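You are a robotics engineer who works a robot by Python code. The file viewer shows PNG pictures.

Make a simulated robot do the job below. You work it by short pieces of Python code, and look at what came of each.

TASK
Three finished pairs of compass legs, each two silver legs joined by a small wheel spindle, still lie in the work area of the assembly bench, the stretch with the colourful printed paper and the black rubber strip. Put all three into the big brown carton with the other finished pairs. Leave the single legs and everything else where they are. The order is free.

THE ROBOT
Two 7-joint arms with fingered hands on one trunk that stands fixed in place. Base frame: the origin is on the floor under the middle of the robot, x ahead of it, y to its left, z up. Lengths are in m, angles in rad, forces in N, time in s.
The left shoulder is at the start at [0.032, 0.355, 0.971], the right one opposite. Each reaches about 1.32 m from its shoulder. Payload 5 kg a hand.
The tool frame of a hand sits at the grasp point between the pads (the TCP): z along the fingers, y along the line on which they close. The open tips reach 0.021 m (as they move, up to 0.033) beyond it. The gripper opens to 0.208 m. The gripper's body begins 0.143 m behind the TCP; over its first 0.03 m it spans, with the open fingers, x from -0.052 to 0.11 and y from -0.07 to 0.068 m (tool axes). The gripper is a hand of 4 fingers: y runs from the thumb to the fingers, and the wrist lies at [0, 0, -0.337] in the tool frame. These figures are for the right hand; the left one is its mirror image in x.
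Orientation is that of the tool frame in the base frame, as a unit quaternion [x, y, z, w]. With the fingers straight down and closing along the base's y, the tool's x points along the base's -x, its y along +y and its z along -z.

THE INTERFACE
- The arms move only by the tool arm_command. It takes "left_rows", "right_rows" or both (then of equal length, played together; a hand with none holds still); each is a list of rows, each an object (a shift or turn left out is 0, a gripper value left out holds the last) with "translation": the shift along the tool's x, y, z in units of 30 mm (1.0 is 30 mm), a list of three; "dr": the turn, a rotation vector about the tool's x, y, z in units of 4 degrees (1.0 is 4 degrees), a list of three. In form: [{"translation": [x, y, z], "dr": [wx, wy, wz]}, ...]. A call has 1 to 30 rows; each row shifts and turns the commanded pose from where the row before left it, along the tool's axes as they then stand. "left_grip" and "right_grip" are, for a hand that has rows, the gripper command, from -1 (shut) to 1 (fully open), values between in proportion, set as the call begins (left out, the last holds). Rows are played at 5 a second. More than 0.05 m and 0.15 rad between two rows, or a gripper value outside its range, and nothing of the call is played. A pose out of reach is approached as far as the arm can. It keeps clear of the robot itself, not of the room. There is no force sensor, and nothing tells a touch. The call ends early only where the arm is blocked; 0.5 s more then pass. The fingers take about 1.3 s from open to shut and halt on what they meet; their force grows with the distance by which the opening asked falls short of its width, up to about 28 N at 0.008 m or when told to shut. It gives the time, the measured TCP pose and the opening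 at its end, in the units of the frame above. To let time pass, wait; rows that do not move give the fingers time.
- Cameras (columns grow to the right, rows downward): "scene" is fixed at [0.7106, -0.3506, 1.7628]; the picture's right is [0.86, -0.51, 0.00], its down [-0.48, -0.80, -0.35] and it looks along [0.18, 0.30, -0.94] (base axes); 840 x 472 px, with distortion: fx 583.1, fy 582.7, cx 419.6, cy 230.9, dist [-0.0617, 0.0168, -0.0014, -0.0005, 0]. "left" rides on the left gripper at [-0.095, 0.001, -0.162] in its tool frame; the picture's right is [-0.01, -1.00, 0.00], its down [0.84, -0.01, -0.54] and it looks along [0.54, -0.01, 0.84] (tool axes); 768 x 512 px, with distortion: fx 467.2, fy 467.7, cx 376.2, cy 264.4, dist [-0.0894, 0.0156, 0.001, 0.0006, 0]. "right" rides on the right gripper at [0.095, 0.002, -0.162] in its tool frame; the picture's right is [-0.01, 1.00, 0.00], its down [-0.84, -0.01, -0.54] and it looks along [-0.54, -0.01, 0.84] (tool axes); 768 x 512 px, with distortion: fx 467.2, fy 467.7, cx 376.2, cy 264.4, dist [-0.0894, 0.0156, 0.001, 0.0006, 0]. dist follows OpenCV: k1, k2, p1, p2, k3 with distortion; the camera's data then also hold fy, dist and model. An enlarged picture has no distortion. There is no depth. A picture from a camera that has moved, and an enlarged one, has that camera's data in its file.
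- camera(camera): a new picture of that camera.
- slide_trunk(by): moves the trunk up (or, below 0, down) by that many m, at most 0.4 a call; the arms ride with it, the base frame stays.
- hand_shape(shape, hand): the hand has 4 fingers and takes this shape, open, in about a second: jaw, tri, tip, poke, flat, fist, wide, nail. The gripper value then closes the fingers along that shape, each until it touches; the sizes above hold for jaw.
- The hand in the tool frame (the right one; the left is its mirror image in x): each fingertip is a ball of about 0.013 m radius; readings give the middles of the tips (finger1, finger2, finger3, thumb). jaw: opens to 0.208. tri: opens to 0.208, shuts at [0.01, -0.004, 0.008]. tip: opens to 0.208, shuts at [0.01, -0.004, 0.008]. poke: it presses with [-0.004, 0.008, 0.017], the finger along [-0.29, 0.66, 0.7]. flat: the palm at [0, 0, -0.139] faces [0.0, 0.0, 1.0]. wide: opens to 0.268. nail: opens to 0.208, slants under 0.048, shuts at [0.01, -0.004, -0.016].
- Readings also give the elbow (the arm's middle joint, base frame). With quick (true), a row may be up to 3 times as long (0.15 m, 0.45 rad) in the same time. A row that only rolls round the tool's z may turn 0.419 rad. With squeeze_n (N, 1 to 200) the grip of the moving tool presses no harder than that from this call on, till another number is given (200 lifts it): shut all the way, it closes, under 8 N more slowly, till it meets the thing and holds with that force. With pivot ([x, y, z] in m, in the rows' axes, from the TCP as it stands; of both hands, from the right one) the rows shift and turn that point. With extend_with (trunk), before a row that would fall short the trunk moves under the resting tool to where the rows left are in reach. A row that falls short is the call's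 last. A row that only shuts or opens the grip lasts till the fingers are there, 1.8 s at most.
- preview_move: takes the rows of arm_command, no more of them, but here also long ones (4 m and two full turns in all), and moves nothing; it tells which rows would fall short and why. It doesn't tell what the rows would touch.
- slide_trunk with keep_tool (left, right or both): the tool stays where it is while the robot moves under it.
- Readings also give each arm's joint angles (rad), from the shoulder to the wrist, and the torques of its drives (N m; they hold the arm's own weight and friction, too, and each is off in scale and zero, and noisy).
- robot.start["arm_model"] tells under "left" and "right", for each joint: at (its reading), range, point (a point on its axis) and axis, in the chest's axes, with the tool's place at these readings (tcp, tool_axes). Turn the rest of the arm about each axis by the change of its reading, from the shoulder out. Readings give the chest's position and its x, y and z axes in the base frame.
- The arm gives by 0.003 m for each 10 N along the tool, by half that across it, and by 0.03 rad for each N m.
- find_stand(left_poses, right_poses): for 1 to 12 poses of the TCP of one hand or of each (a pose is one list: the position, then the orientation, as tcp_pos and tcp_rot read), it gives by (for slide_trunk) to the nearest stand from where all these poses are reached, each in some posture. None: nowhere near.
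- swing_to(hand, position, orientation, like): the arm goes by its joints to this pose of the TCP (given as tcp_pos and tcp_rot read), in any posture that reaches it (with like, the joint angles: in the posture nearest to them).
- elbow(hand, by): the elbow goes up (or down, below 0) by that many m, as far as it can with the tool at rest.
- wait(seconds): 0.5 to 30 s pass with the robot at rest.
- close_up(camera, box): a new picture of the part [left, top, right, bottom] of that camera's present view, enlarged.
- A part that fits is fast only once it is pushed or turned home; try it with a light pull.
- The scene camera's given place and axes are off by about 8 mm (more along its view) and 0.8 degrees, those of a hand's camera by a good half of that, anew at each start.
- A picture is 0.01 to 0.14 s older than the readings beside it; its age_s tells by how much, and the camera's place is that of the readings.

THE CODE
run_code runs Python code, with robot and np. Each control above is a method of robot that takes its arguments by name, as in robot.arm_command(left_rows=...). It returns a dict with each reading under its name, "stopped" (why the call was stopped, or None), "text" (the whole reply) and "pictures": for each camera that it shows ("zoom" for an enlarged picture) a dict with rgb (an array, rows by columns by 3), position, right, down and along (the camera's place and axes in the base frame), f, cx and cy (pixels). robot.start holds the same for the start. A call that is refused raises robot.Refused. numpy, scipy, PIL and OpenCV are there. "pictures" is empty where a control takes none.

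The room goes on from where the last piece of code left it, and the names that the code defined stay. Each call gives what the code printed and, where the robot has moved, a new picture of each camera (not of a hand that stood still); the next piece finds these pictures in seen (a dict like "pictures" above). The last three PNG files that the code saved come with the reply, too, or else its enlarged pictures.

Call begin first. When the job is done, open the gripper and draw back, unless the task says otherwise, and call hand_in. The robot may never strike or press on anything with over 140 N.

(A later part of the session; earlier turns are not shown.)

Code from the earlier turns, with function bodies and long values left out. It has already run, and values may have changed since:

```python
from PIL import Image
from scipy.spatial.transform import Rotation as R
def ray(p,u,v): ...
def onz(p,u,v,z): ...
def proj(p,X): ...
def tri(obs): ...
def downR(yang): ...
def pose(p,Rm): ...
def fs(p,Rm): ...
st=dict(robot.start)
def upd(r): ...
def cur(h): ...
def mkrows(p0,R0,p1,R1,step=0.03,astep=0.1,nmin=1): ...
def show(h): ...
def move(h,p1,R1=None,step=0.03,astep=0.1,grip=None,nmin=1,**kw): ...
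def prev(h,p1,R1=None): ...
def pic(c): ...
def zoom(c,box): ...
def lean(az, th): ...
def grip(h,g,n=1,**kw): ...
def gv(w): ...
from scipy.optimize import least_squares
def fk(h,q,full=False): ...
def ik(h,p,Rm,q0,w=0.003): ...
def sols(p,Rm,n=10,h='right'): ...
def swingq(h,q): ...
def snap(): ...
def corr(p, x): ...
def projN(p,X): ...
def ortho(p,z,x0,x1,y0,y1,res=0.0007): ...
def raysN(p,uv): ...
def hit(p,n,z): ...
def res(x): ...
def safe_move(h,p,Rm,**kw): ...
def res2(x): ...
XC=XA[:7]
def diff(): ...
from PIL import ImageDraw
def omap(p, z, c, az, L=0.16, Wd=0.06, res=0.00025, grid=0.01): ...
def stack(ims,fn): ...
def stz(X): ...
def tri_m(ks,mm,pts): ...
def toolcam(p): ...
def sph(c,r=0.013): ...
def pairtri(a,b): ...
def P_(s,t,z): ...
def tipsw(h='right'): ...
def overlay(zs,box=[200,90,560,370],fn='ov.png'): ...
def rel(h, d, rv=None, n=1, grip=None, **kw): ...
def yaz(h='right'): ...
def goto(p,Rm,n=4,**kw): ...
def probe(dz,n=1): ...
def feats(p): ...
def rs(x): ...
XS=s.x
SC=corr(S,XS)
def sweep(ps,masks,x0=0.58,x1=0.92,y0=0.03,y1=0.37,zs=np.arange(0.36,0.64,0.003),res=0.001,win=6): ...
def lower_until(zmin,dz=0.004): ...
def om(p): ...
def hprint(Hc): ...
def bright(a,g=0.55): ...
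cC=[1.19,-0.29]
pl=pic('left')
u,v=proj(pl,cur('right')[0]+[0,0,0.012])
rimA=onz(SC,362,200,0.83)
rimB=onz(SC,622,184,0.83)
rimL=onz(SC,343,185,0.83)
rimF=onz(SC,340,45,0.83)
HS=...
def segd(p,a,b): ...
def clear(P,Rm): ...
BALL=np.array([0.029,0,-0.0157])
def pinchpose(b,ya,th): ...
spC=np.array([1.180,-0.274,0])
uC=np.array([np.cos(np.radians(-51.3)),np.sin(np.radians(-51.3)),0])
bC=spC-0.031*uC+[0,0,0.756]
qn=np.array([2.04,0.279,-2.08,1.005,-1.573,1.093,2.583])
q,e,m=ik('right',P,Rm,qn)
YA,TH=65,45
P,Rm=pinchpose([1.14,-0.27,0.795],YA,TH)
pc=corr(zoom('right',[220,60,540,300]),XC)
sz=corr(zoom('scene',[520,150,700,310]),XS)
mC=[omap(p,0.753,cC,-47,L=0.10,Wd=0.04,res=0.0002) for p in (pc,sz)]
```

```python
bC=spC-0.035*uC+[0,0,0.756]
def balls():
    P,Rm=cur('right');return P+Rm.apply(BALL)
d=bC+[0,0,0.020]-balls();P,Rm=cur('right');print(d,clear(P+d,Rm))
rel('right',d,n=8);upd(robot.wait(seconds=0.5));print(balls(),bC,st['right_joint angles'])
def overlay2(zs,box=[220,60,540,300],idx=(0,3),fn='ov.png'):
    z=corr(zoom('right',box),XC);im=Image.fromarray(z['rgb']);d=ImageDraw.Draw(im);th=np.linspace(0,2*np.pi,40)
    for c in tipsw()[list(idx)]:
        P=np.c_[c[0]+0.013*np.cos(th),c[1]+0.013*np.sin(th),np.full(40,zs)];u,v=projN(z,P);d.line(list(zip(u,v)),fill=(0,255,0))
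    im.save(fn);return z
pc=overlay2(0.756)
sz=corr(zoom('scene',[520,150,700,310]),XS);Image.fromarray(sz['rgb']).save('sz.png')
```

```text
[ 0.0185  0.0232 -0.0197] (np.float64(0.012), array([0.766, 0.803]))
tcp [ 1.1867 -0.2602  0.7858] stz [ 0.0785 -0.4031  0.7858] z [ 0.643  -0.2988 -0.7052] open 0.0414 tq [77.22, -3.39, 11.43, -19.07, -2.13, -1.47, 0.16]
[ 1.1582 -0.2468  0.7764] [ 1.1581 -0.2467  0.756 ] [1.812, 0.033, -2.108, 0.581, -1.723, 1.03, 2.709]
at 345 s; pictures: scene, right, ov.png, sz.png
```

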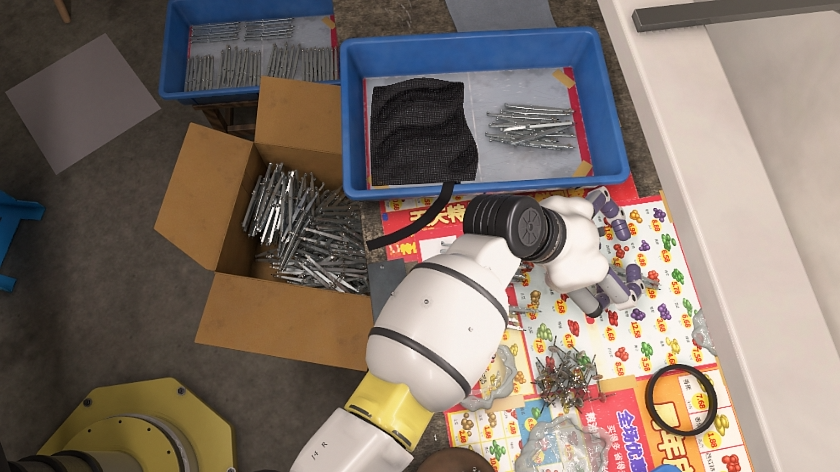

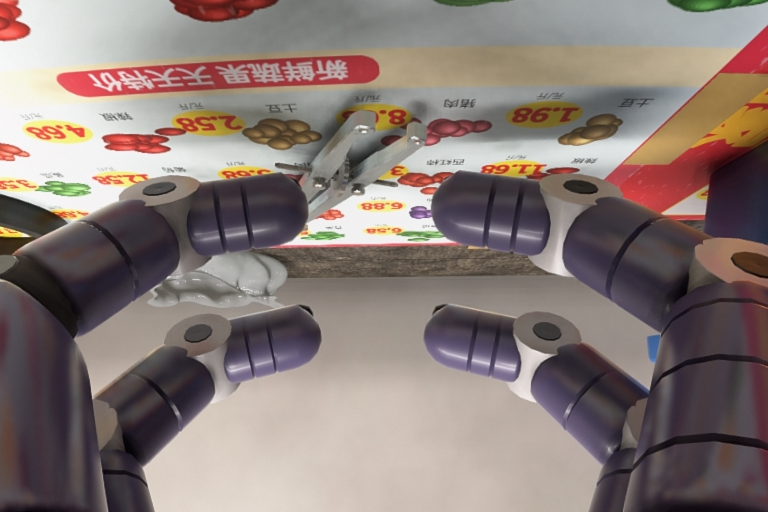

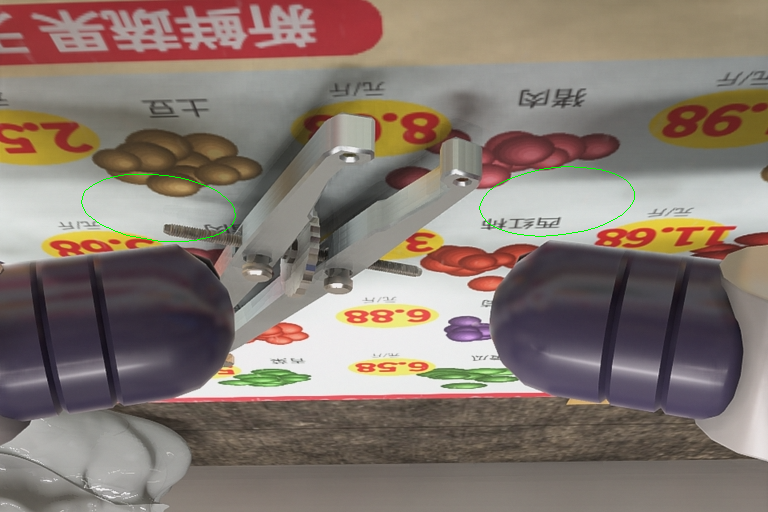

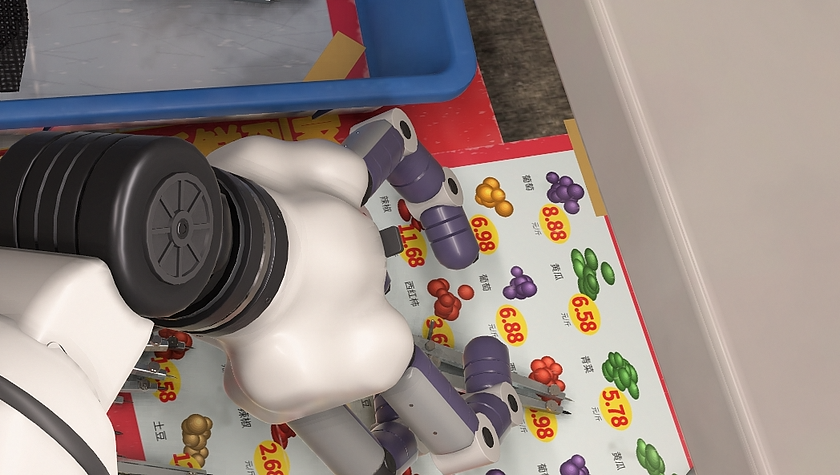

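```python
P,Rm=cur('right');ty=Rm.as_matrix()[:,1]
rel('right',0.001*ty+np.array([0,0,-0.014]),n=5);print(balls())
base=np.array(st['right_fingertips']);tqs=[]
for i in range(9):
    r=rel('right',[0,0,-0.0012]);b=balls();print('   ball',b,np.abs(np.array(r['right_fingertips'])-base).max())
    if np.abs(np.array(r['right_fingertips'])-base).max()>1e-4 or (len(tqs)>1 and np.mean(tqs)-r['right_joint torques'][0]>2.5) or b[2]<0.7545:break
    tqs.append(r['right_joint torques'][0])
pc=overlay2(0.756,box=[220,100,540,320])
sz=corr(zoom('scene',[520,150,700,310]),XS);Image.fromarray(sz['rgb']).save('sz.png')
```

```text
tcp [ 1.1878 -0.2599  0.7715] stz [ 0.0792 -0.404   0.7715] z [ 0.6425 -0.3015 -0.7045] open 0.0414 tq [77.54, -3.04, 11.9, -18.74, -2.22, -1.24, 0.26]
[ 1.1592 -0.2465  0.762 ]
tcp [ 1.1874 -0.2594  0.7709] stz [ 0.0795 -0.4034  0.7709] z [ 0.6408 -0.301  -0.7063] open 0.0414 tq [76.51, -3.0, 11.33, -18.55, -2.22, -1.43, 0.28]
   ball [ 1.1588 -0.246   0.7615] 0.0
tcp [ 1.1876 -0.2588  0.7684] stz [ 0.0802 -0.4033  0.7684] z [ 0.6408 -0.301  -0.7063] open 0.0414 tq [77.79, -3.5, 11.61, -18.65, -2.21, -1.32, 0.26]
   ball [ 1.159  -0.2454  0.759 ] 0.0
tcp [ 1.1881 -0.2603  0.768 ] stz [ 0.079  -0.4044  0.768 ] z [ 0.6408 -0.301  -0.7063] open 0.0414 tq [77.44, -3.63, 11.52, -18.83, -2.23, -1.33, 0.34]
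   ball [ 1.1595 -0.2469  0.7586] 0.0
tcp [ 1.188  -0.2595  0.7662] stz [ 0.0797 -0.404   0.7662] z [ 0.6408 -0.301  -0.7063] open 0.0414 tq [77.29, -2.95, 11.73, -18.44, -2.22, -1.5, 0.25]
   ball [ 1.1594 -0.2461  0.7568] 0.0
tcp [ 1.1874 -0.2598  0.7655] stz [ 0.0792 -0.4035  0.7655] z [ 0.6408 -0.301  -0.7063] open 0.0414 tq [77.92, -3.68, 11.38, -18.71, -2.28, -1.35, 0.36]
   ball [ 1.1588 -0.2464  0.7561] 0.0
tcp [ 1.188  -0.2596  0.7643] stz [ 0.0796 -0.404   0.7643] z [ 0.6408 -0.301  -0.7063] open 0.0414 tq [77.21, -3.61, 11.93, -18.35, -2.26, -1.33, 0.25]
   ball [ 1.1594 -0.2462  0.7549] 0.0
tcp [ 1.188  -0.2597  0.7639] stz [ 0.0795 -0.4041  0.7639] z [ 0.6413 -0.2992 -0.7066] open 0.0417 tq [75.44, -3.42, 12.11, -18.54, -1.82, -1.08, 0.19]
   ball [ 1.1594 -0.2463  0.7545] 0.0
at 349 s; pictures: scene, right, ov.png, sz.png
```

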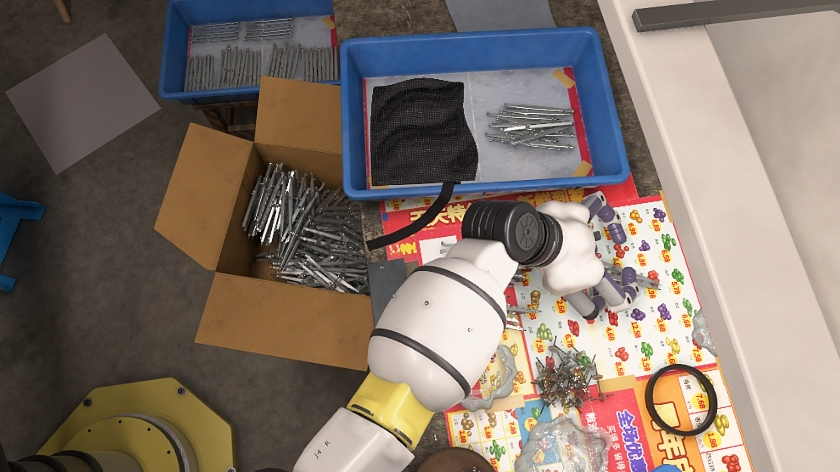

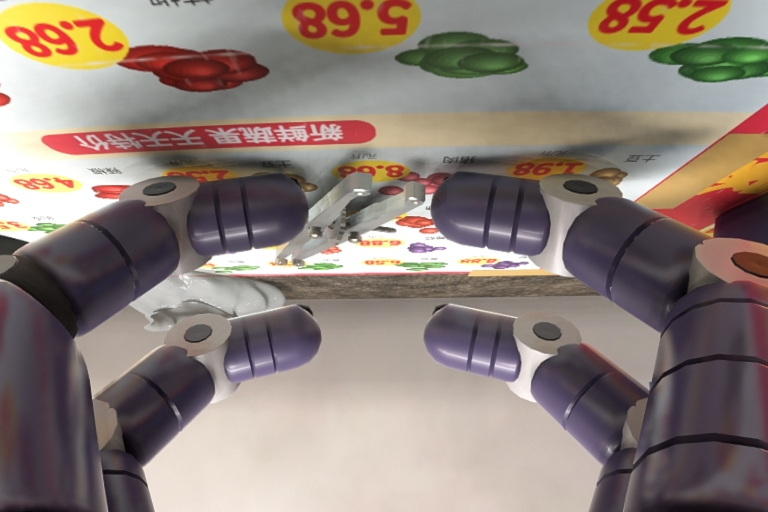

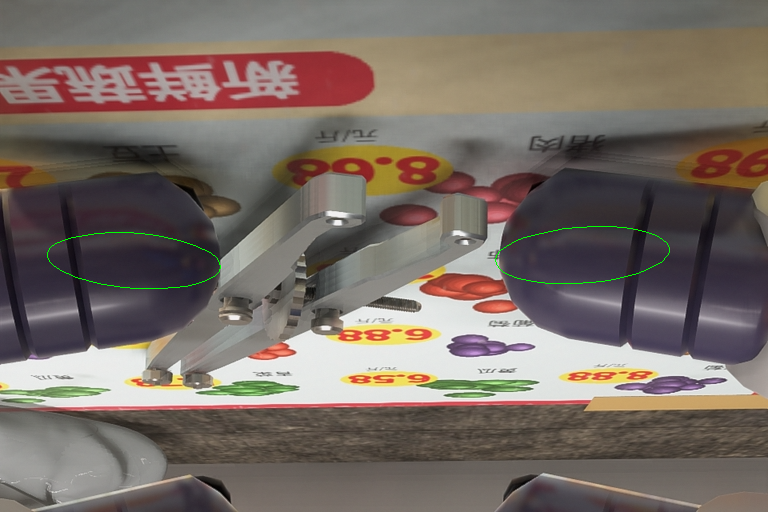

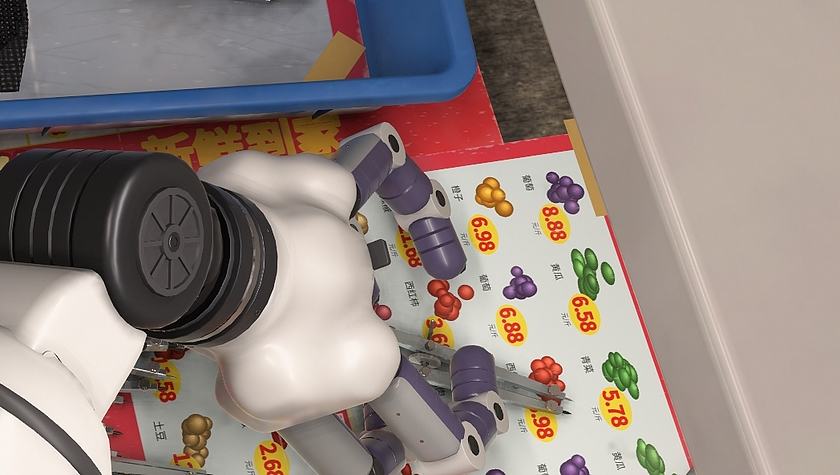

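```python
rel('right',[0,0,0.0012]);print(balls())
r=grip('right',gv(0.022),n=5,squeeze_n=3);r=upd(robot.wait(seconds=1.0));print(r['right_opening'],r['right_fingertips'])
z0=zoom('right',[220,100,540,320])
sz=corr(zoom('scene',[560,220,700,320]),XS)
```

```text
tcp [ 1.1879 -0.2598  0.7638] stz [ 0.0794 -0.404   0.7638] z [ 0.6413 -0.2992 -0.7066] open 0.0424 tq [76.79, -3.56, 12.27, -17.89, -2.0, -1.26, 0.28]
[ 1.1593 -0.2464  0.7544]
open 0.0255 [[0.0289, 0.0263, -0.016], [-0.0299, 0.0233, -0.0173], [-0.0291, -0.0227, -0.0173], [0.0283, -0.0258, -0.0161]] None
0.0253 [[0.0289, 0.0263, -0.016], [-0.0299, 0.0233, -0.0173], [-0.03, -0.0218, -0.0179], [0.0283, -0.0258, -0.0161]]
at 352 s; pictures: scene, right, 483_zoom.png, 484_zoom.png
```

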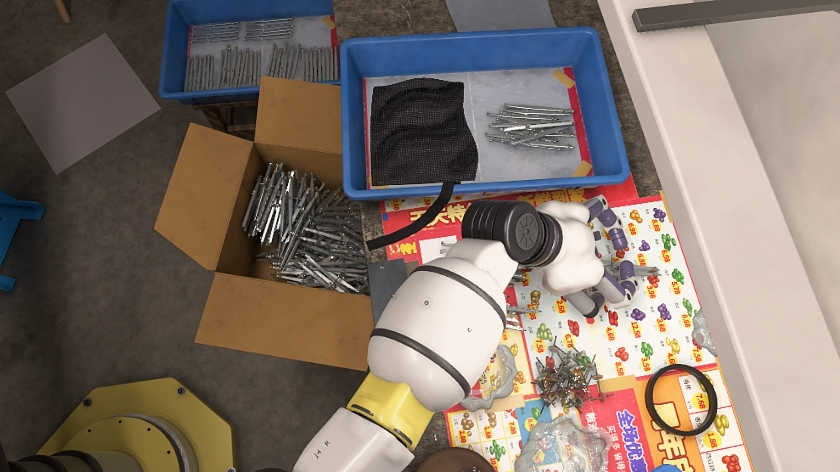

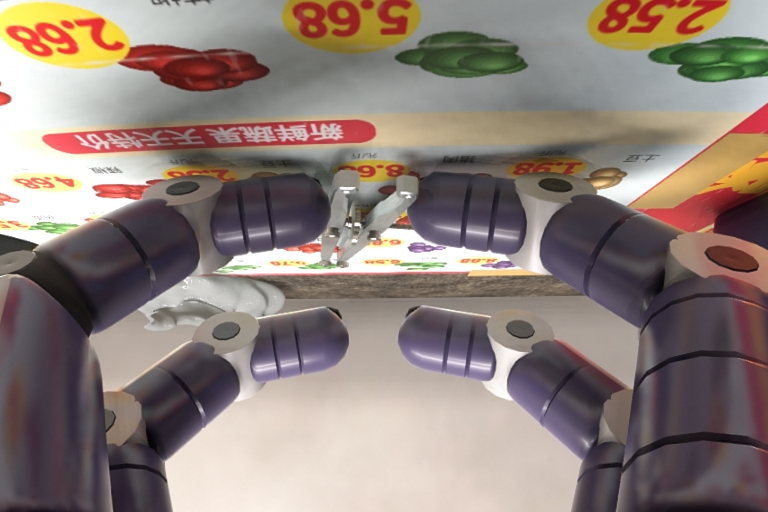

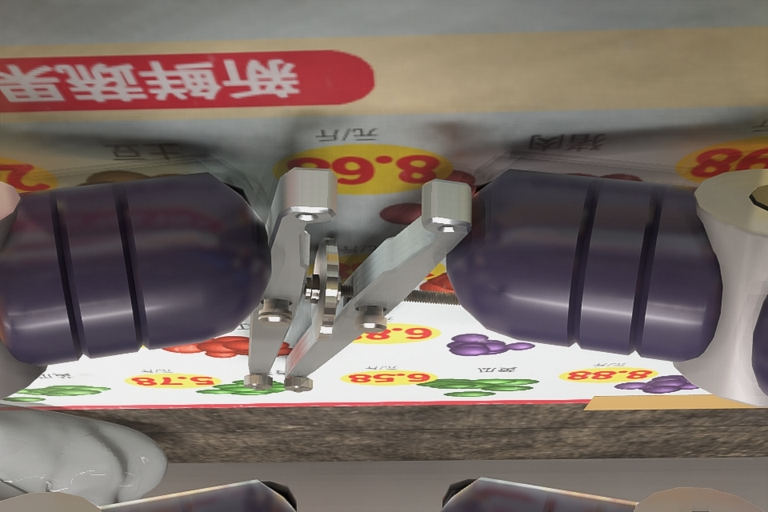

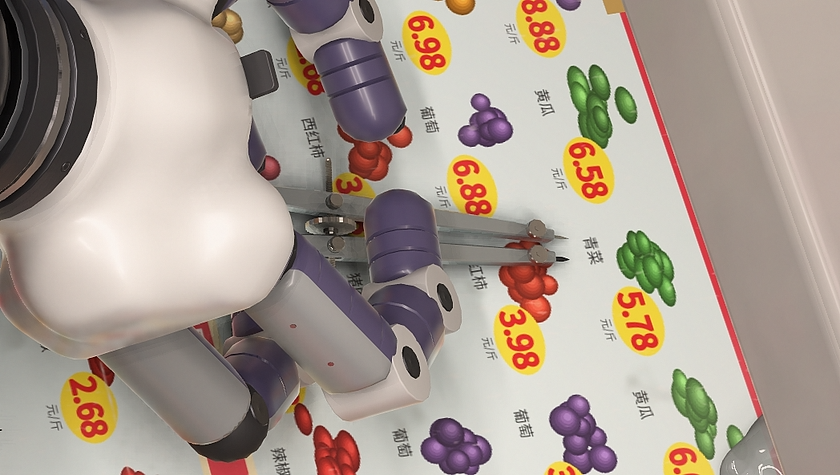

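```python
def rows_from(poses):
    rows=[]
    for (p0,R0),(p1,R1) in zip(poses[:-1],poses[1:]):
        rows.append({'translation':[float(a) for a in R0.inv().apply(p1-p0)/0.03],'dr':[float(a) for a in np.degrees((R0.inv()*R1).as_rotvec())/4]})
    return rows
def ballmove(db,dyaw=0,dlean=0,n=10,preview=True,**kw):
    P,R0=cur('right');b0=P+R0.apply(BALL);poses=[]
    for s in np.linspace(0,1,n+1):
        Rm=R.from_rotvec([0,0,np.radians(dyaw*s)])*R0*R.from_rotvec([0,np.radians(-dlean*s),0])
        poses.append((b0+s*np.array(db)-Rm.apply(BALL),Rm))
    rows=rows_from(poses);print('clear',min(clear(*p)[0] for p in poses),'end z',poses[-1][1].as_matrix()[:,2])
    if preview:
        t=robot.preview_move(right_rows=rows)['text']
        if 'every row' not in t: print(t);return None
    r=upd(robot.arm_command(right_rows=rows,**kw));print('ball',balls(),'open',r['right_opening'],r['right_fingertips'][0],r['right_fingertips'][3],r['stopped'],r['right_joint torques']);return r
ballmove([-0.02,-0.008,0.0008],dyaw=10,n=10)
z0=zoom('right',[220,100,540,320])
ballmove([-0.025,-0.014,0],dyaw=17,n=16)
z0=zoom('right',[220,100,540,320])
sz=corr(zoom('scene',[540,210,700,330]),XS);show('right')
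```

```text
clear 0.01 end z [ 0.6833 -0.1851 -0.7063]
ball [ 1.1384 -0.2537  0.7554] open 0.0248 [0.0289, 0.0263, -0.016] [0.0283, -0.0258, -0.0161] None [75.03, -4.3, 18.59, -18.1, -1.85, -1.56, 0.24]
clear 0.029 end z [ 0.7116  0.0286 -0.702 ]
ball [ 1.1135 -0.2684  0.7557] open 0.0248 [0.0292, 0.0254, -0.0156] [0.0283, -0.0258, -0.0161] None [72.57, -7.02, 24.5, -16.64, -1.35, -2.16, 0.33]
right t 358.5 p [ 1.145  -0.2671  0.7654] yaz 92.3 z [ 0.7132  0.0276 -0.7004] open 0.0248 elbow [0.5052, -0.5103, 1.0912] q [1.901, 0.37, -2.086, 1.087, -1.74, 0.735, 2.457] stopped None
at 358 s; pictures: scene, right, 488_zoom.png, 491_zoom.png, 492_zoom.png
```

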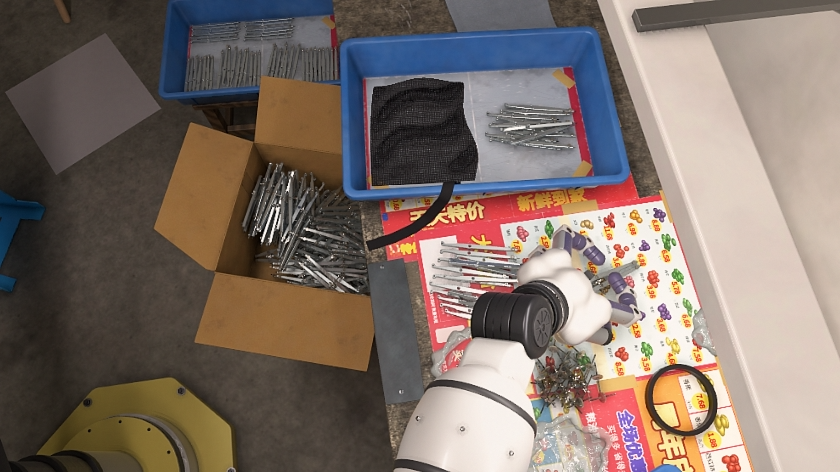

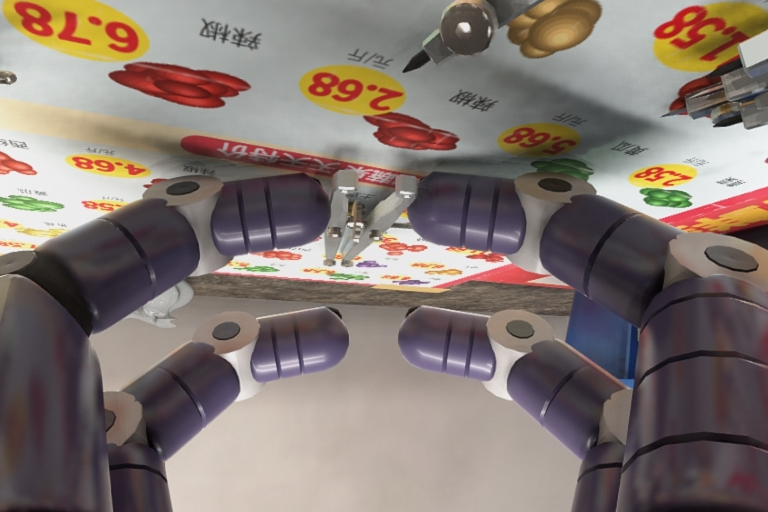

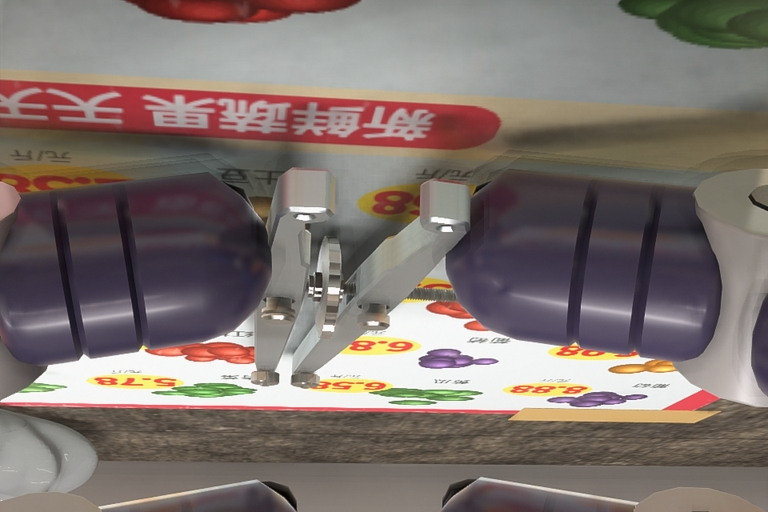

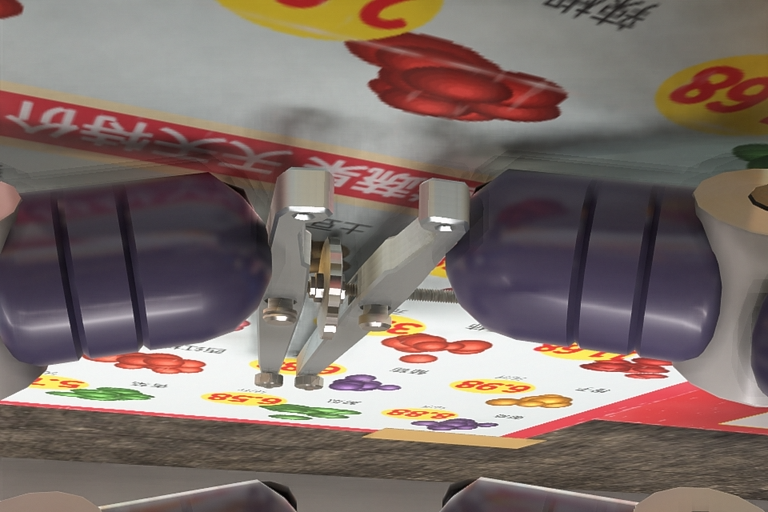

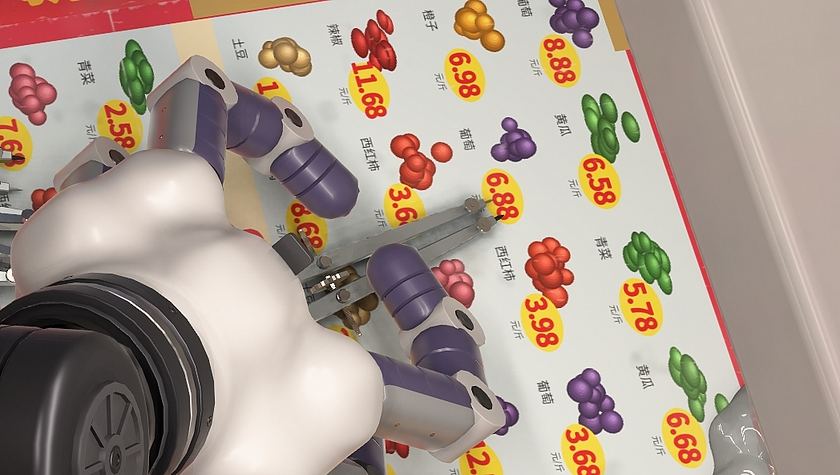

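```python
grip('right',gv(0.031),n=3);grip('right',gv(0.042),n=3);upd(robot.wait(seconds=0.5))
ballmove([0,0,0.025],n=5)
ballmove([-0.03,0,0.03],dyaw=-8,dlean=-12,n=8);upd(robot.wait(seconds=0.5));show('right')
pc=corr(zoom('right',[220,20,540,260]),XC)
sz=corr(zoom('scene',[540,210,700,330]),XS)
cC=[1.16,-0.275]
mC=[omap(p,0.752,cC,-7,L=0.10,Wd=0.04,res=0.0002) for p in (pc,sz)]
stack([m[0] for m in mC],'c.png')
```

```text
open 0.0302 [[0.0286, 0.0293, -0.0152], [-0.0285, 0.0274, -0.0148], [-0.0284, -0.027, -0.0163], [0.0289, -0.0277, -0.0152]] None
open 0.041 [[0.0292, 0.0328, -0.0157], [-0.0294, 0.0343, -0.0159], [-0.0293, -0.0338, -0.0167], [0.0294, -0.0342, -0.0161]] None
clear 0.065 end z [ 0.71    0.0275 -0.7036]
ball [ 1.1147 -0.27    0.7812] open 0.041 [0.0292, 0.0328, -0.0157] [0.0294, -0.0342, -0.0161] None [72.4, -7.25, 23.76, -16.27, -1.35, -2.34, 0.28]
clear 0.072 end z [ 0.5444 -0.0556 -0.837 ]
ball [ 1.0823 -0.2687  0.8113] open 0.041 [0.0292, 0.0328, -0.0157] [0.0294, -0.0342, -0.0161] None [73.18, -6.27, 20.88, -16.41, -1.14, -1.83, 0.3]
right t 365.5 p [ 1.1151 -0.2717  0.8142] yaz 84.2 z [ 0.5476 -0.053  -0.8351] open 0.041 elbow [0.5066, -0.4664, 1.1108] q [1.932, 0.284, -2.005, 0.902, -1.508, 1.049, 2.325] stopped None
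at 365 s; pictures: scene, right, c.png
```

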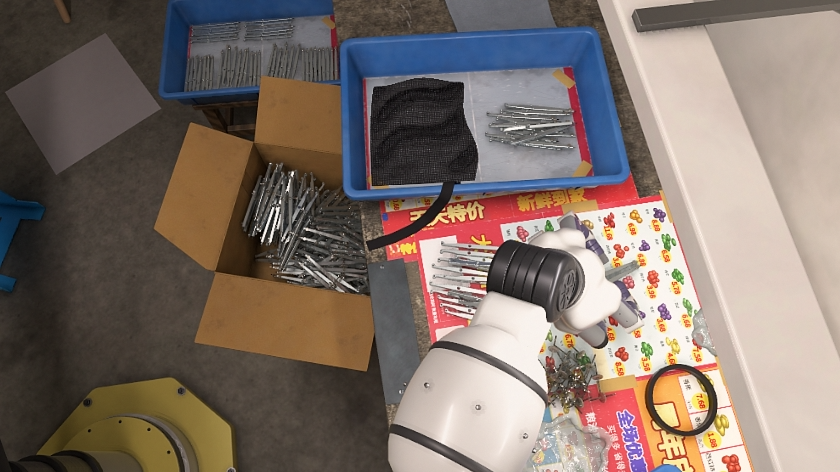

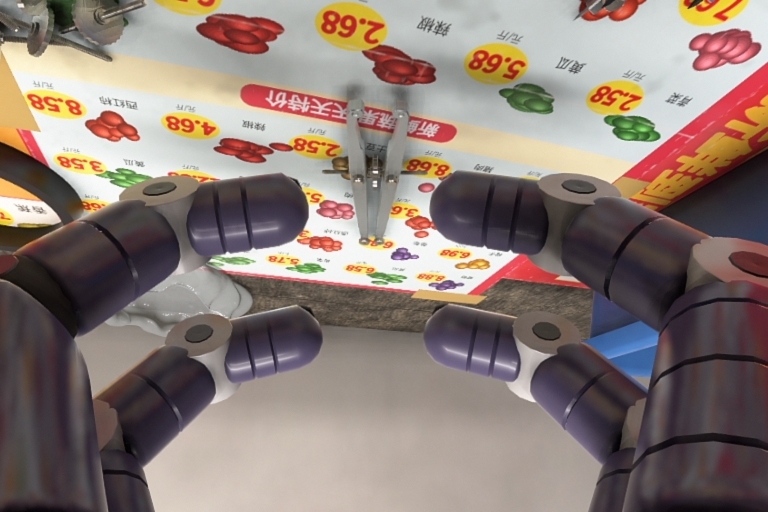

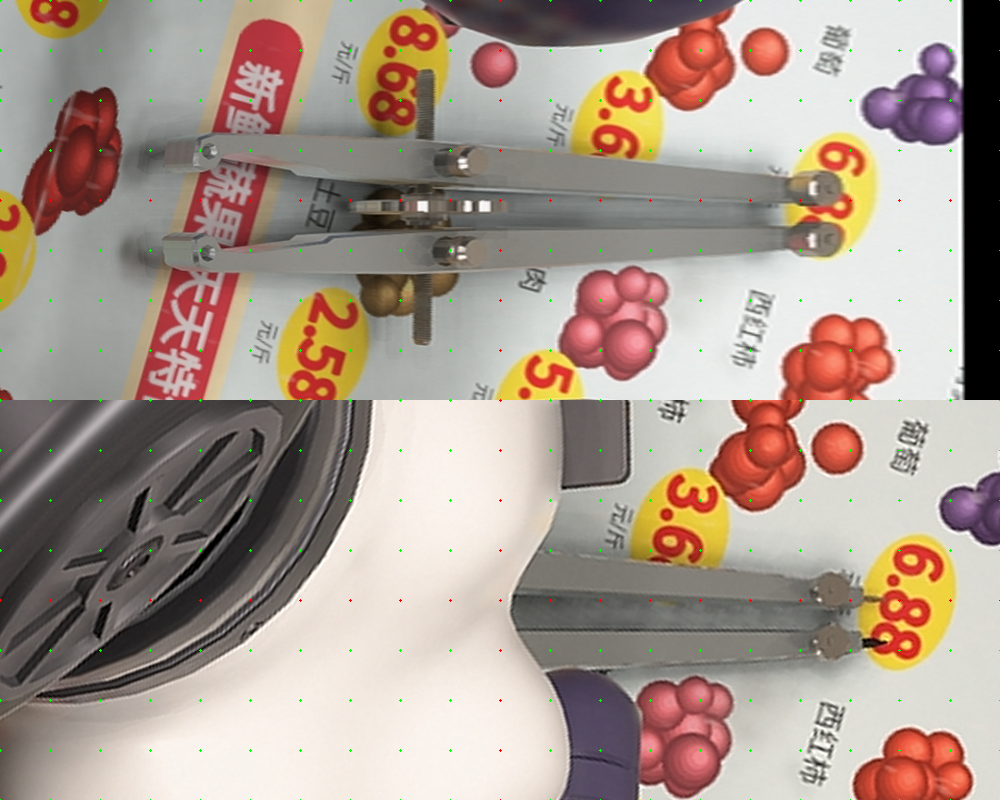

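```python
uC=np.array([np.cos(np.radians(-8)),np.sin(np.radians(-8)),0]);spC=np.array([1.1453,-0.2746,0])
bC=spC-0.023*uC
ballmove(bC+[0,0,0.775]-balls(),dyaw=82-yaz(),n=8);upd(robot.wait(seconds=0.5))
ballmove(bC+[0,0,0.761]-balls(),n=5);upd(robot.wait(seconds=0.5))
def touch_down(zmin=0.7535,dz=0.001):
    base=np.array(st['right_fingertips']);T=[]
    for i in range(12):
        r=rel('right',[0,0,-dz]);b=balls();t=np.array(r['right_joint torques']);print('   ball',b)
        if np.abs(np.array(r['right_fingertips'])-base).max()>1e-4 or b[2]<zmin:break
        if len(T)>1:
            dt=t-np.mean(T,0)
            if dt[0]<-2.2 or abs(dt[4])+abs(dt[5])>0.45:break
        T.append(t)
touch_down()
pc=overlay2(0.755,box=[220,100,540,320])
```

```text
clear 0.055 end z [ 0.5452 -0.0739 -0.8351]
ball [ 1.1245 -0.2725  0.7735] open 0.041 [0.0292, 0.0328, -0.0157] [0.0294, -0.0342, -0.0161] None [76.39, -4.8, 16.12, -15.26, -0.94, -2.13, 0.27]
clear 0.051 end z [ 0.5446 -0.0691 -0.8358]
ball [ 1.1239 -0.2697  0.7628] open 0.041 [0.0292, 0.0328, -0.0157] [0.0294, -0.0342, -0.0161] None [75.62, -4.42, 16.81, -15.2, -0.92, -2.13, 0.31]
tcp [ 1.1551 -0.275   0.764 ] stz [ 0.0526 -0.3798  0.764 ] z [ 0.5444 -0.071  -0.8358] open 0.041 tq [75.82, -3.76, 16.18, -15.15, -1.01, -2.14, 0.32]
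   ball [ 1.1225 -0.2706  0.7612]
tcp [ 1.1555 -0.2747  0.7617] stz [ 0.053  -0.38    0.7617] z [ 0.5444 -0.071  -0.8358] open 0.041 tq [76.12, -4.25, 16.3, -15.56, -1.06, -2.14, 0.34]
   ball [ 1.1229 -0.2703  0.7589]
tcp [ 1.1548 -0.2756  0.7613] stz [ 0.0519 -0.3797  0.7613] z [ 0.5444 -0.071  -0.8358] open 0.041 tq [76.46, -4.35, 16.68, -15.26, -1.11, -2.16, 0.3]
   ball [ 1.1222 -0.2712  0.7585]
tcp [ 1.1548 -0.2757  0.7616] stz [ 0.0518 -0.3797  0.7616] z [ 0.5444 -0.071  -0.8358] open 0.041 tq [76.5, -4.56, 16.71, -15.74, -0.89, -2.03, 0.2]
   ball [ 1.1222 -0.2713  0.7588]
tcp [ 1.1541 -0.2742  0.7605] stz [ 0.0529 -0.3785  0.7605] z [ 0.5444 -0.071  -0.8358] open 0.041 tq [75.76, -4.36, 16.24, -15.47, -1.01, -2.11, 0.24]
   ball [ 1.1215 -0.2698  0.7577]
tcp [ 1.1547 -0.2747  0.7596] stz [ 0.0527 -0.3793  0.7596] z [ 0.5444 -0.071  -0.8358] open 0.041 tq [75.54, -4.47, 16.3, -15.32, -1.04, -2.11, 0.3]
   ball [ 1.1221 -0.2703  0.7568]
tcp [ 1.1535 -0.2751  0.7587] stz [ 0.0518 -0.3783  0.7587] z [ 0.5446 -0.0691 -0.8358] open 0.041 tq [76.28, -4.03, 16.05, -15.72, -1.01, -1.91, 0.21]
   ball [ 1.1209 -0.2707  0.7559]
at 373 s; pictures: scene, right, ov.png
```

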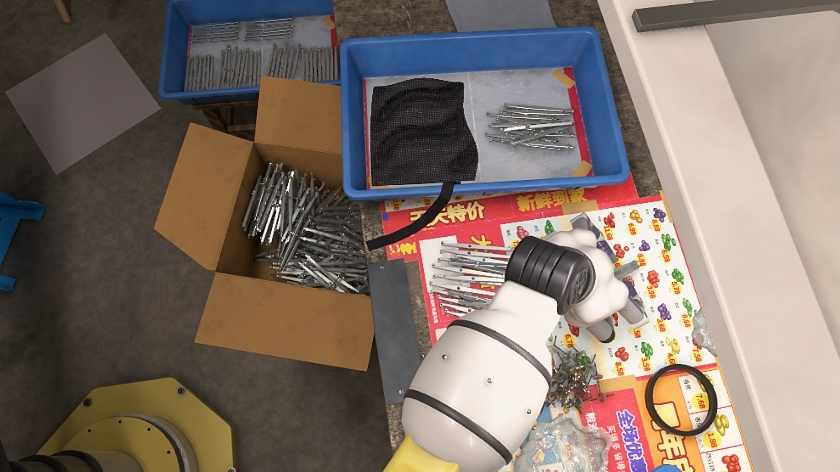

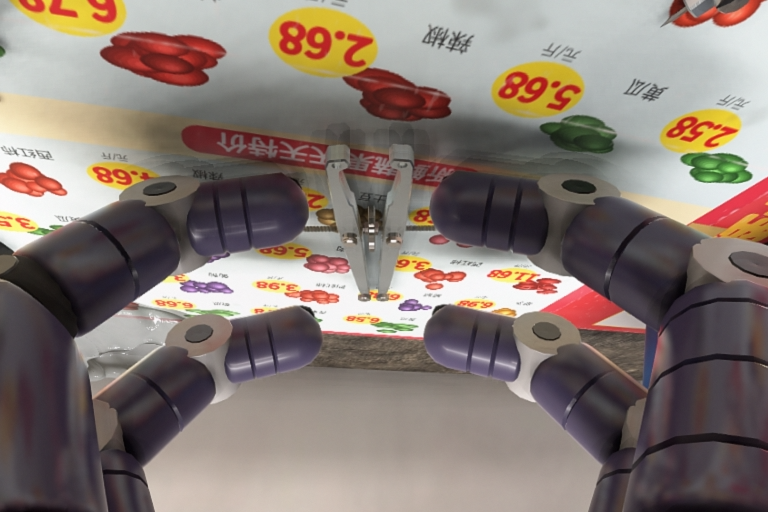

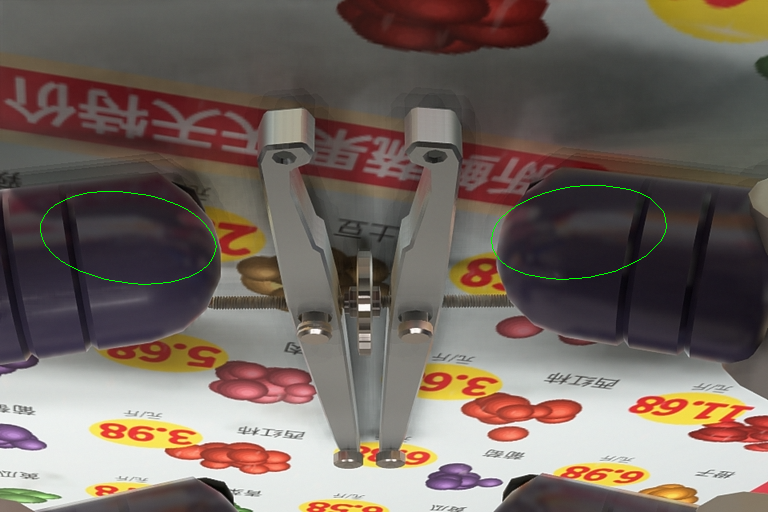

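```python
r=rel('right',[0,0,-0.001]);print(balls(),r['right_fingertips'])
r=grip('right',gv(0.019),n=5,squeeze_n=6);r=upd(robot.wait(seconds=1.0));print(r['right_opening'],r['right_fingertips'],r['right_joint torques'])
z0=zoom('right',[260,110,490,320])
ballmove([0,0,0.008],n=4);r=upd(robot.wait(seconds=1.0));print(r['right_opening'],r['right_fingertips'])
z1=zoom('right',[260,110,490,320])
r=upd(robot.wait(seconds=6.0));print(r['right_opening'],r['right_fingertips'])
z2=zoom('right',[260,110,490,320])
```

```text
tcp [ 1.1535 -0.2751  0.7586] stz [ 0.0518 -0.3783  0.7586] z [ 0.5443 -0.0716 -0.8358] open 0.041 tq [74.57, -5.0, 16.58, -15.71, -0.74, -1.58, 0.19]
[ 1.1209 -0.2707  0.7558] [[0.0296, 0.0336, -0.0158], [-0.0294, 0.0343, -0.0159], [-0.0293, -0.0338, -0.0167], [0.0294, -0.0342, -0.0161]]
open 0.0232 [[0.0294, 0.0237, -0.016], [-0.0291, 0.0207, -0.0172], [-0.0286, -0.0219, -0.0178], [0.0281, -0.0252, -0.0152]] None
0.0232 [[0.0294, 0.0237, -0.016], [-0.0291, 0.0207, -0.0172], [-0.0286, -0.0219, -0.0178], [0.0281, -0.0252, -0.0152]] [75.15, -5.11, 16.29, -15.39, -0.87, -2.0, 0.3]
clear 0.049 end z [ 0.5426 -0.0734 -0.8368]
ball [ 1.1216 -0.27    0.7626] open 0.0231 [0.0294, 0.0237, -0.016] [0.0281, -0.0252, -0.0152] None [75.74, -4.33, 16.8, -15.43, -0.95, -2.2, 0.2]
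0.0231 [[0.0294, 0.0237, -0.016], [-0.0291, 0.0207, -0.0172], [-0.0286, -0.0219, -0.0178], [0.0281, -0.0252, -0.0152]]
0.0231 [[0.0294, 0.0237, -0.016], [-0.0291, 0.0207, -0.0172], [-0.0286, -0.0219, -0.0178], [0.0281, -0.0252, -0.0152]]
at 385 s; pictures: scene, right, 523_zoom.png, 527_zoom.png, 529_zoom.png
```

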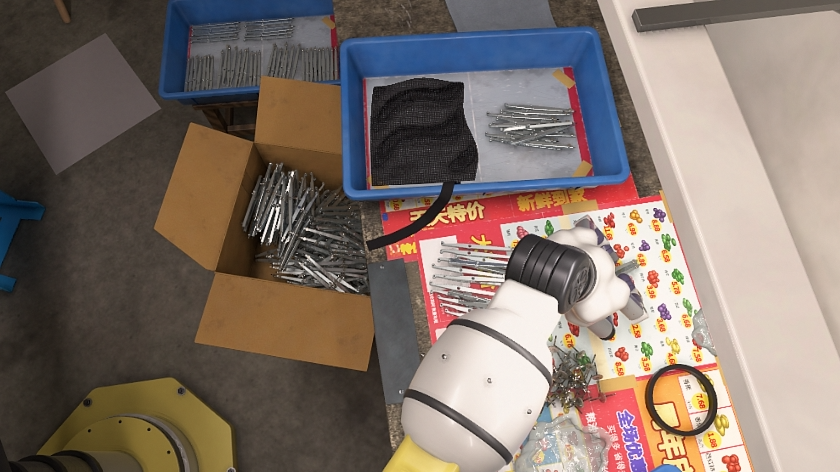

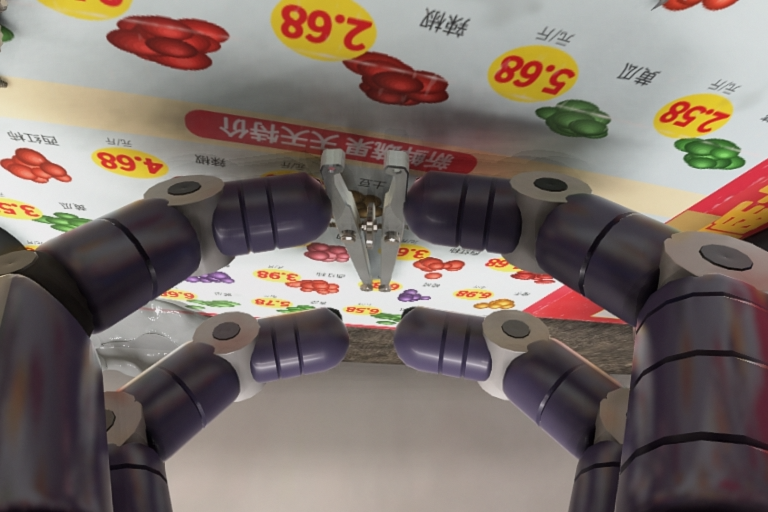

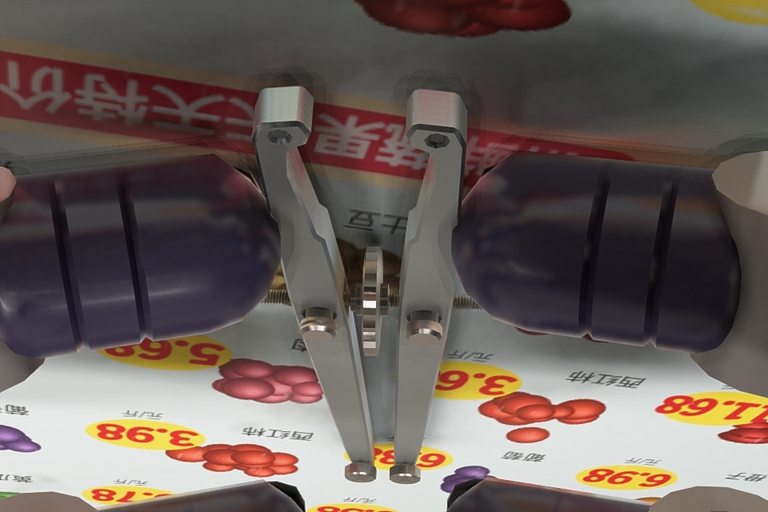

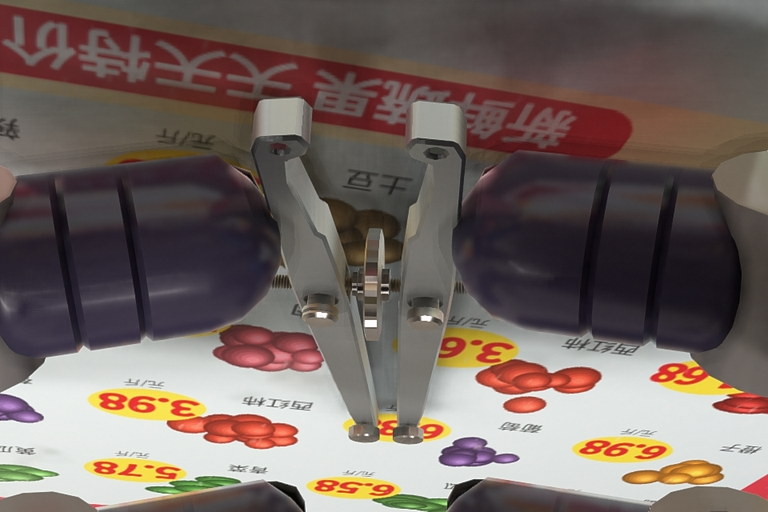

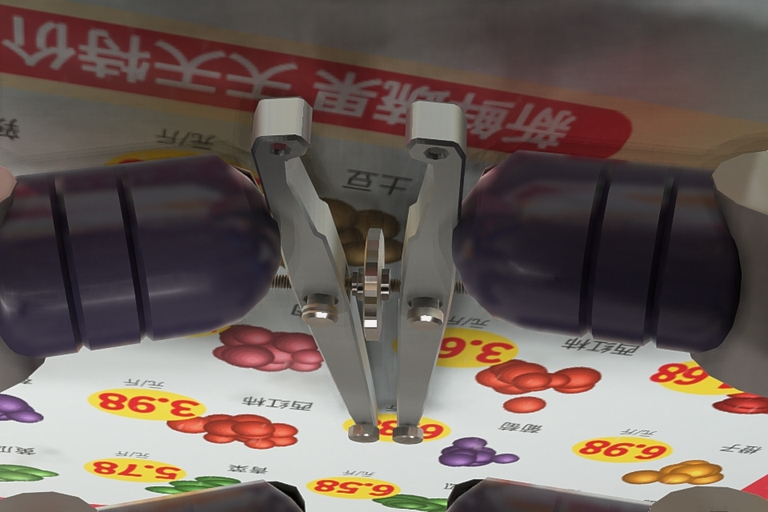

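```python
ballmove([-0.005,0,0.05],n=12);r=upd(robot.wait(seconds=1.0));print(r['right_opening'],r['right_fingertips'])
z0=zoom('right',[240,60,510,320])
if r['right_opening']>0.0215:
    ballmove([-0.01,0,0.052],dlean=3,n=14);r=upd(robot.wait(seconds=1.0));print(r['right_opening'],r['right_fingertips'])
    z1=zoom('right',[200,0,560,320])
```

```text
clear 0.05 end z [ 0.5442 -0.0735 -0.8357]
ball [ 1.1175 -0.2706  0.8133] open 0.0188 [0.0299, 0.022, -0.0158] [0.0288, -0.0221, -0.0159] None [76.83, -4.25, 16.87, -15.61, -1.0, -2.07, 0.27]
0.0188 [[0.0299, 0.022, -0.0158], [-0.0293, 0.0222, -0.0159], [-0.0289, -0.0214, -0.0165], [0.0288, -0.0221, -0.0159]]
at 389 s; pictures: scene, right, 534_zoom.png
```

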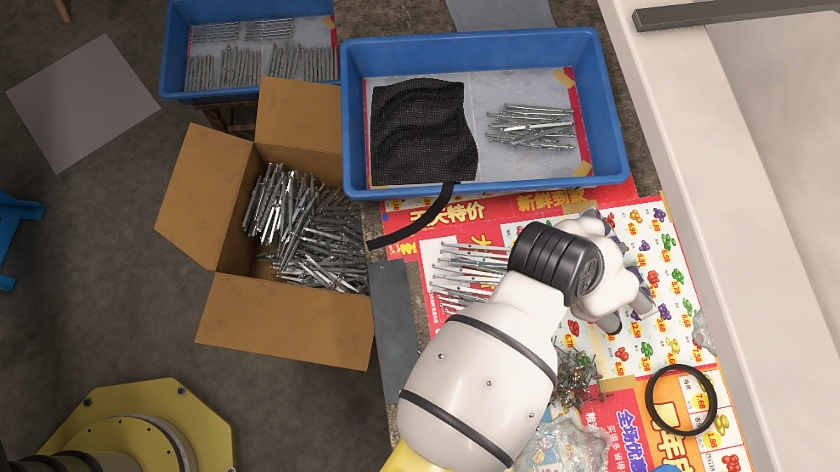

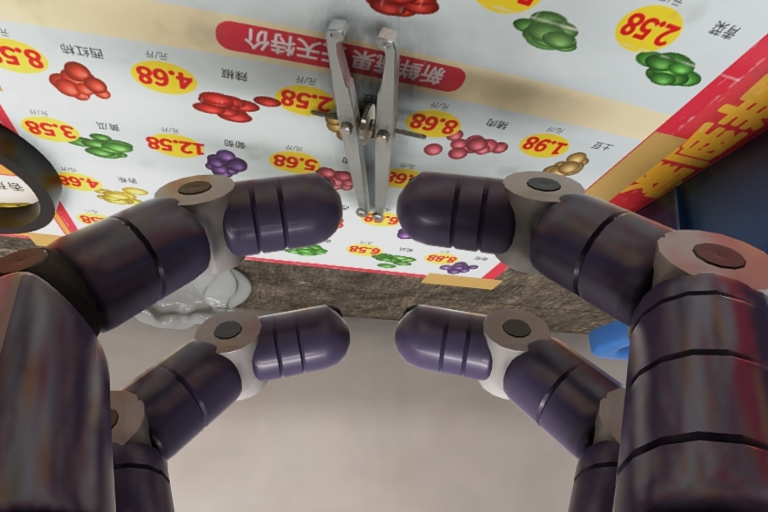

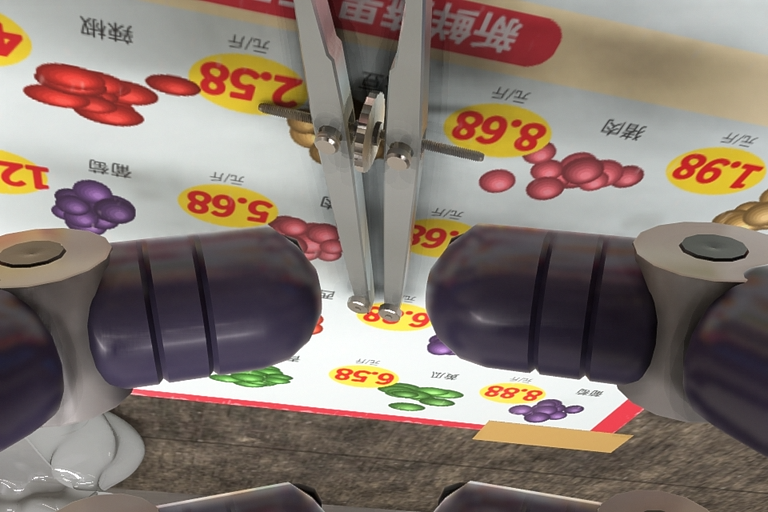

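```python
MOD={'sL':(0,0.0275,0),'sR':(0,-0.0275,0),'pL':(0,0.0091,0.0057),'pR':(0,-0.0091,0.0057),'hL':(0.0505,0.0102,0.0027),'hR':(0.0505,-0.0102,0.0027),'kL':(-0.079,0.005,0.007),'kR':(-0.079,-0.005,0.007)}
# pair frame: x to the head, z its top; L = picture's left when the head is toward the camera
def fitpair(cam,pts,p0,az):
    R0=R.from_euler('z',az+180,degrees=True);X=np.array([MOD[k] for k in pts]);uv=np.array(list(pts.values()),float)
    def f(x):
        u,v=projN(cam,(R0*R.from_rotvec(x[3:])).apply(X)+x[:3]);return np.r_[u-uv[:,0],v-uv[:,1]]
    s=least_squares(f,np.r_[p0,0,0,0],x_scale=0.01);Rp=R0*R.from_rotvec(s.x[3:]);M=Rp.as_matrix()
    print('spindle',s.x[:3],'tip az %.1f pitch %.1f roll(L up) %.1f'%(np.degrees(np.arctan2(-M[1,0],-M[0,0])),np.degrees(np.arcsin(M[2,0])),np.degrees(np.arcsin(M[2,1]))),'rms %.1f'%np.sqrt(np.mean(s.fun**2)))
    return s.x[:3],Rp
zc=corr(z0,XC)
print(z2['position'],z2['f'])
pp,Rp=fitpair(corr(z2,XC),{'pL':(319,313),'pR':(425,315),'hL':(279,151),'hR':(434,153),'kL':(364,436),'kR':(408,437)},[1.145,-0.275,0.758],-8)
tz=toolcam(z2);pt,Rt=None,None
Rcam=np.array([corr(z2,XC)[k] for k in('right','down','along')]);Rtool=np.array([tz[k] for k in('right','down','along')])
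for b in([0.0294,0.0237,-0.016],[0.0281,-0.0252,-0.0152]):
    w=corr(z2,XC)['position']+Rcam.T@(Rtool@(np.array(b)-tz['position']));print('ball in pair frame',Rp.inv().apply(w-pp))
zz=corr(zoom('right',[240,0,510,260]),XC)
```

```text
[ 0.9887 -0.2515  0.8501] 1124.4
spindle [ 1.1522 -0.2752  0.7536] tip az -6.6 pitch 6.8 roll(L up) -2.3 rms 0.7
ball in pair frame [ 0.0312 -0.0252  0.0054]
ball in pair frame [0.0307 0.0237 0.0074]
at 389 s; pictures: 536_zoom.png
```

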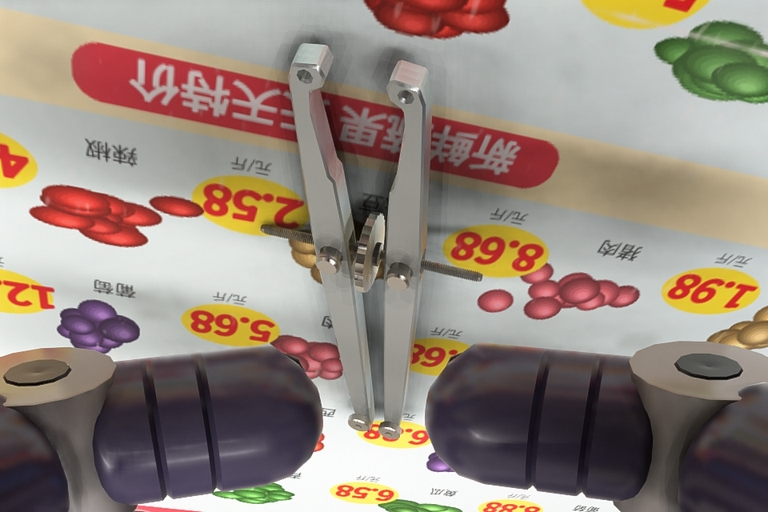

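```python
grip('right',gv(0.045),n=4,squeeze_n=200)
ballmove([-0.06,0.0,0.02],dlean=-17,n=10);upd(robot.wait(seconds=0.5));show('right')
pr=corr(pic('right'),XC);u,v=proj(pr,[1.155,-0.275,0.752]);print(u,v)
zz2=corr(zoom('right',[u-110,v-85,u+110,v+75]),XC)
sz=corr(zoom('scene',[560,230,670,310]),XS)
```

```text
open 0.0467 [[0.0288, 0.0357, -0.0162], [-0.0291, 0.0353, -0.0161], [-0.029, -0.0349, -0.0165], [0.0289, -0.0352, -0.0152]] None
clear 0.072 end z [ 0.2783 -0.0371 -0.9598]
ball [ 1.0549 -0.2718  0.832 ] open 0.0467 [0.0288, 0.0357, -0.0162] [0.0289, -0.0352, -0.0152] None [75.36, -6.33, 7.01, -14.3, -0.07, -1.43, -0.02]
right t 392.8 p [ 1.0868 -0.2762  0.8251] yaz 82.3 z [ 0.2817 -0.031  -0.959 ] open 0.0467 elbow [0.5305, -0.3305, 1.0708] q [1.833, 0.017, -1.876, 0.241, -1.321, 1.438, 1.918] stopped None
388.3788698665555 240.19169283944854
at 393 s; pictures: scene, right, 542_zoom.png, 543_zoom.png
```

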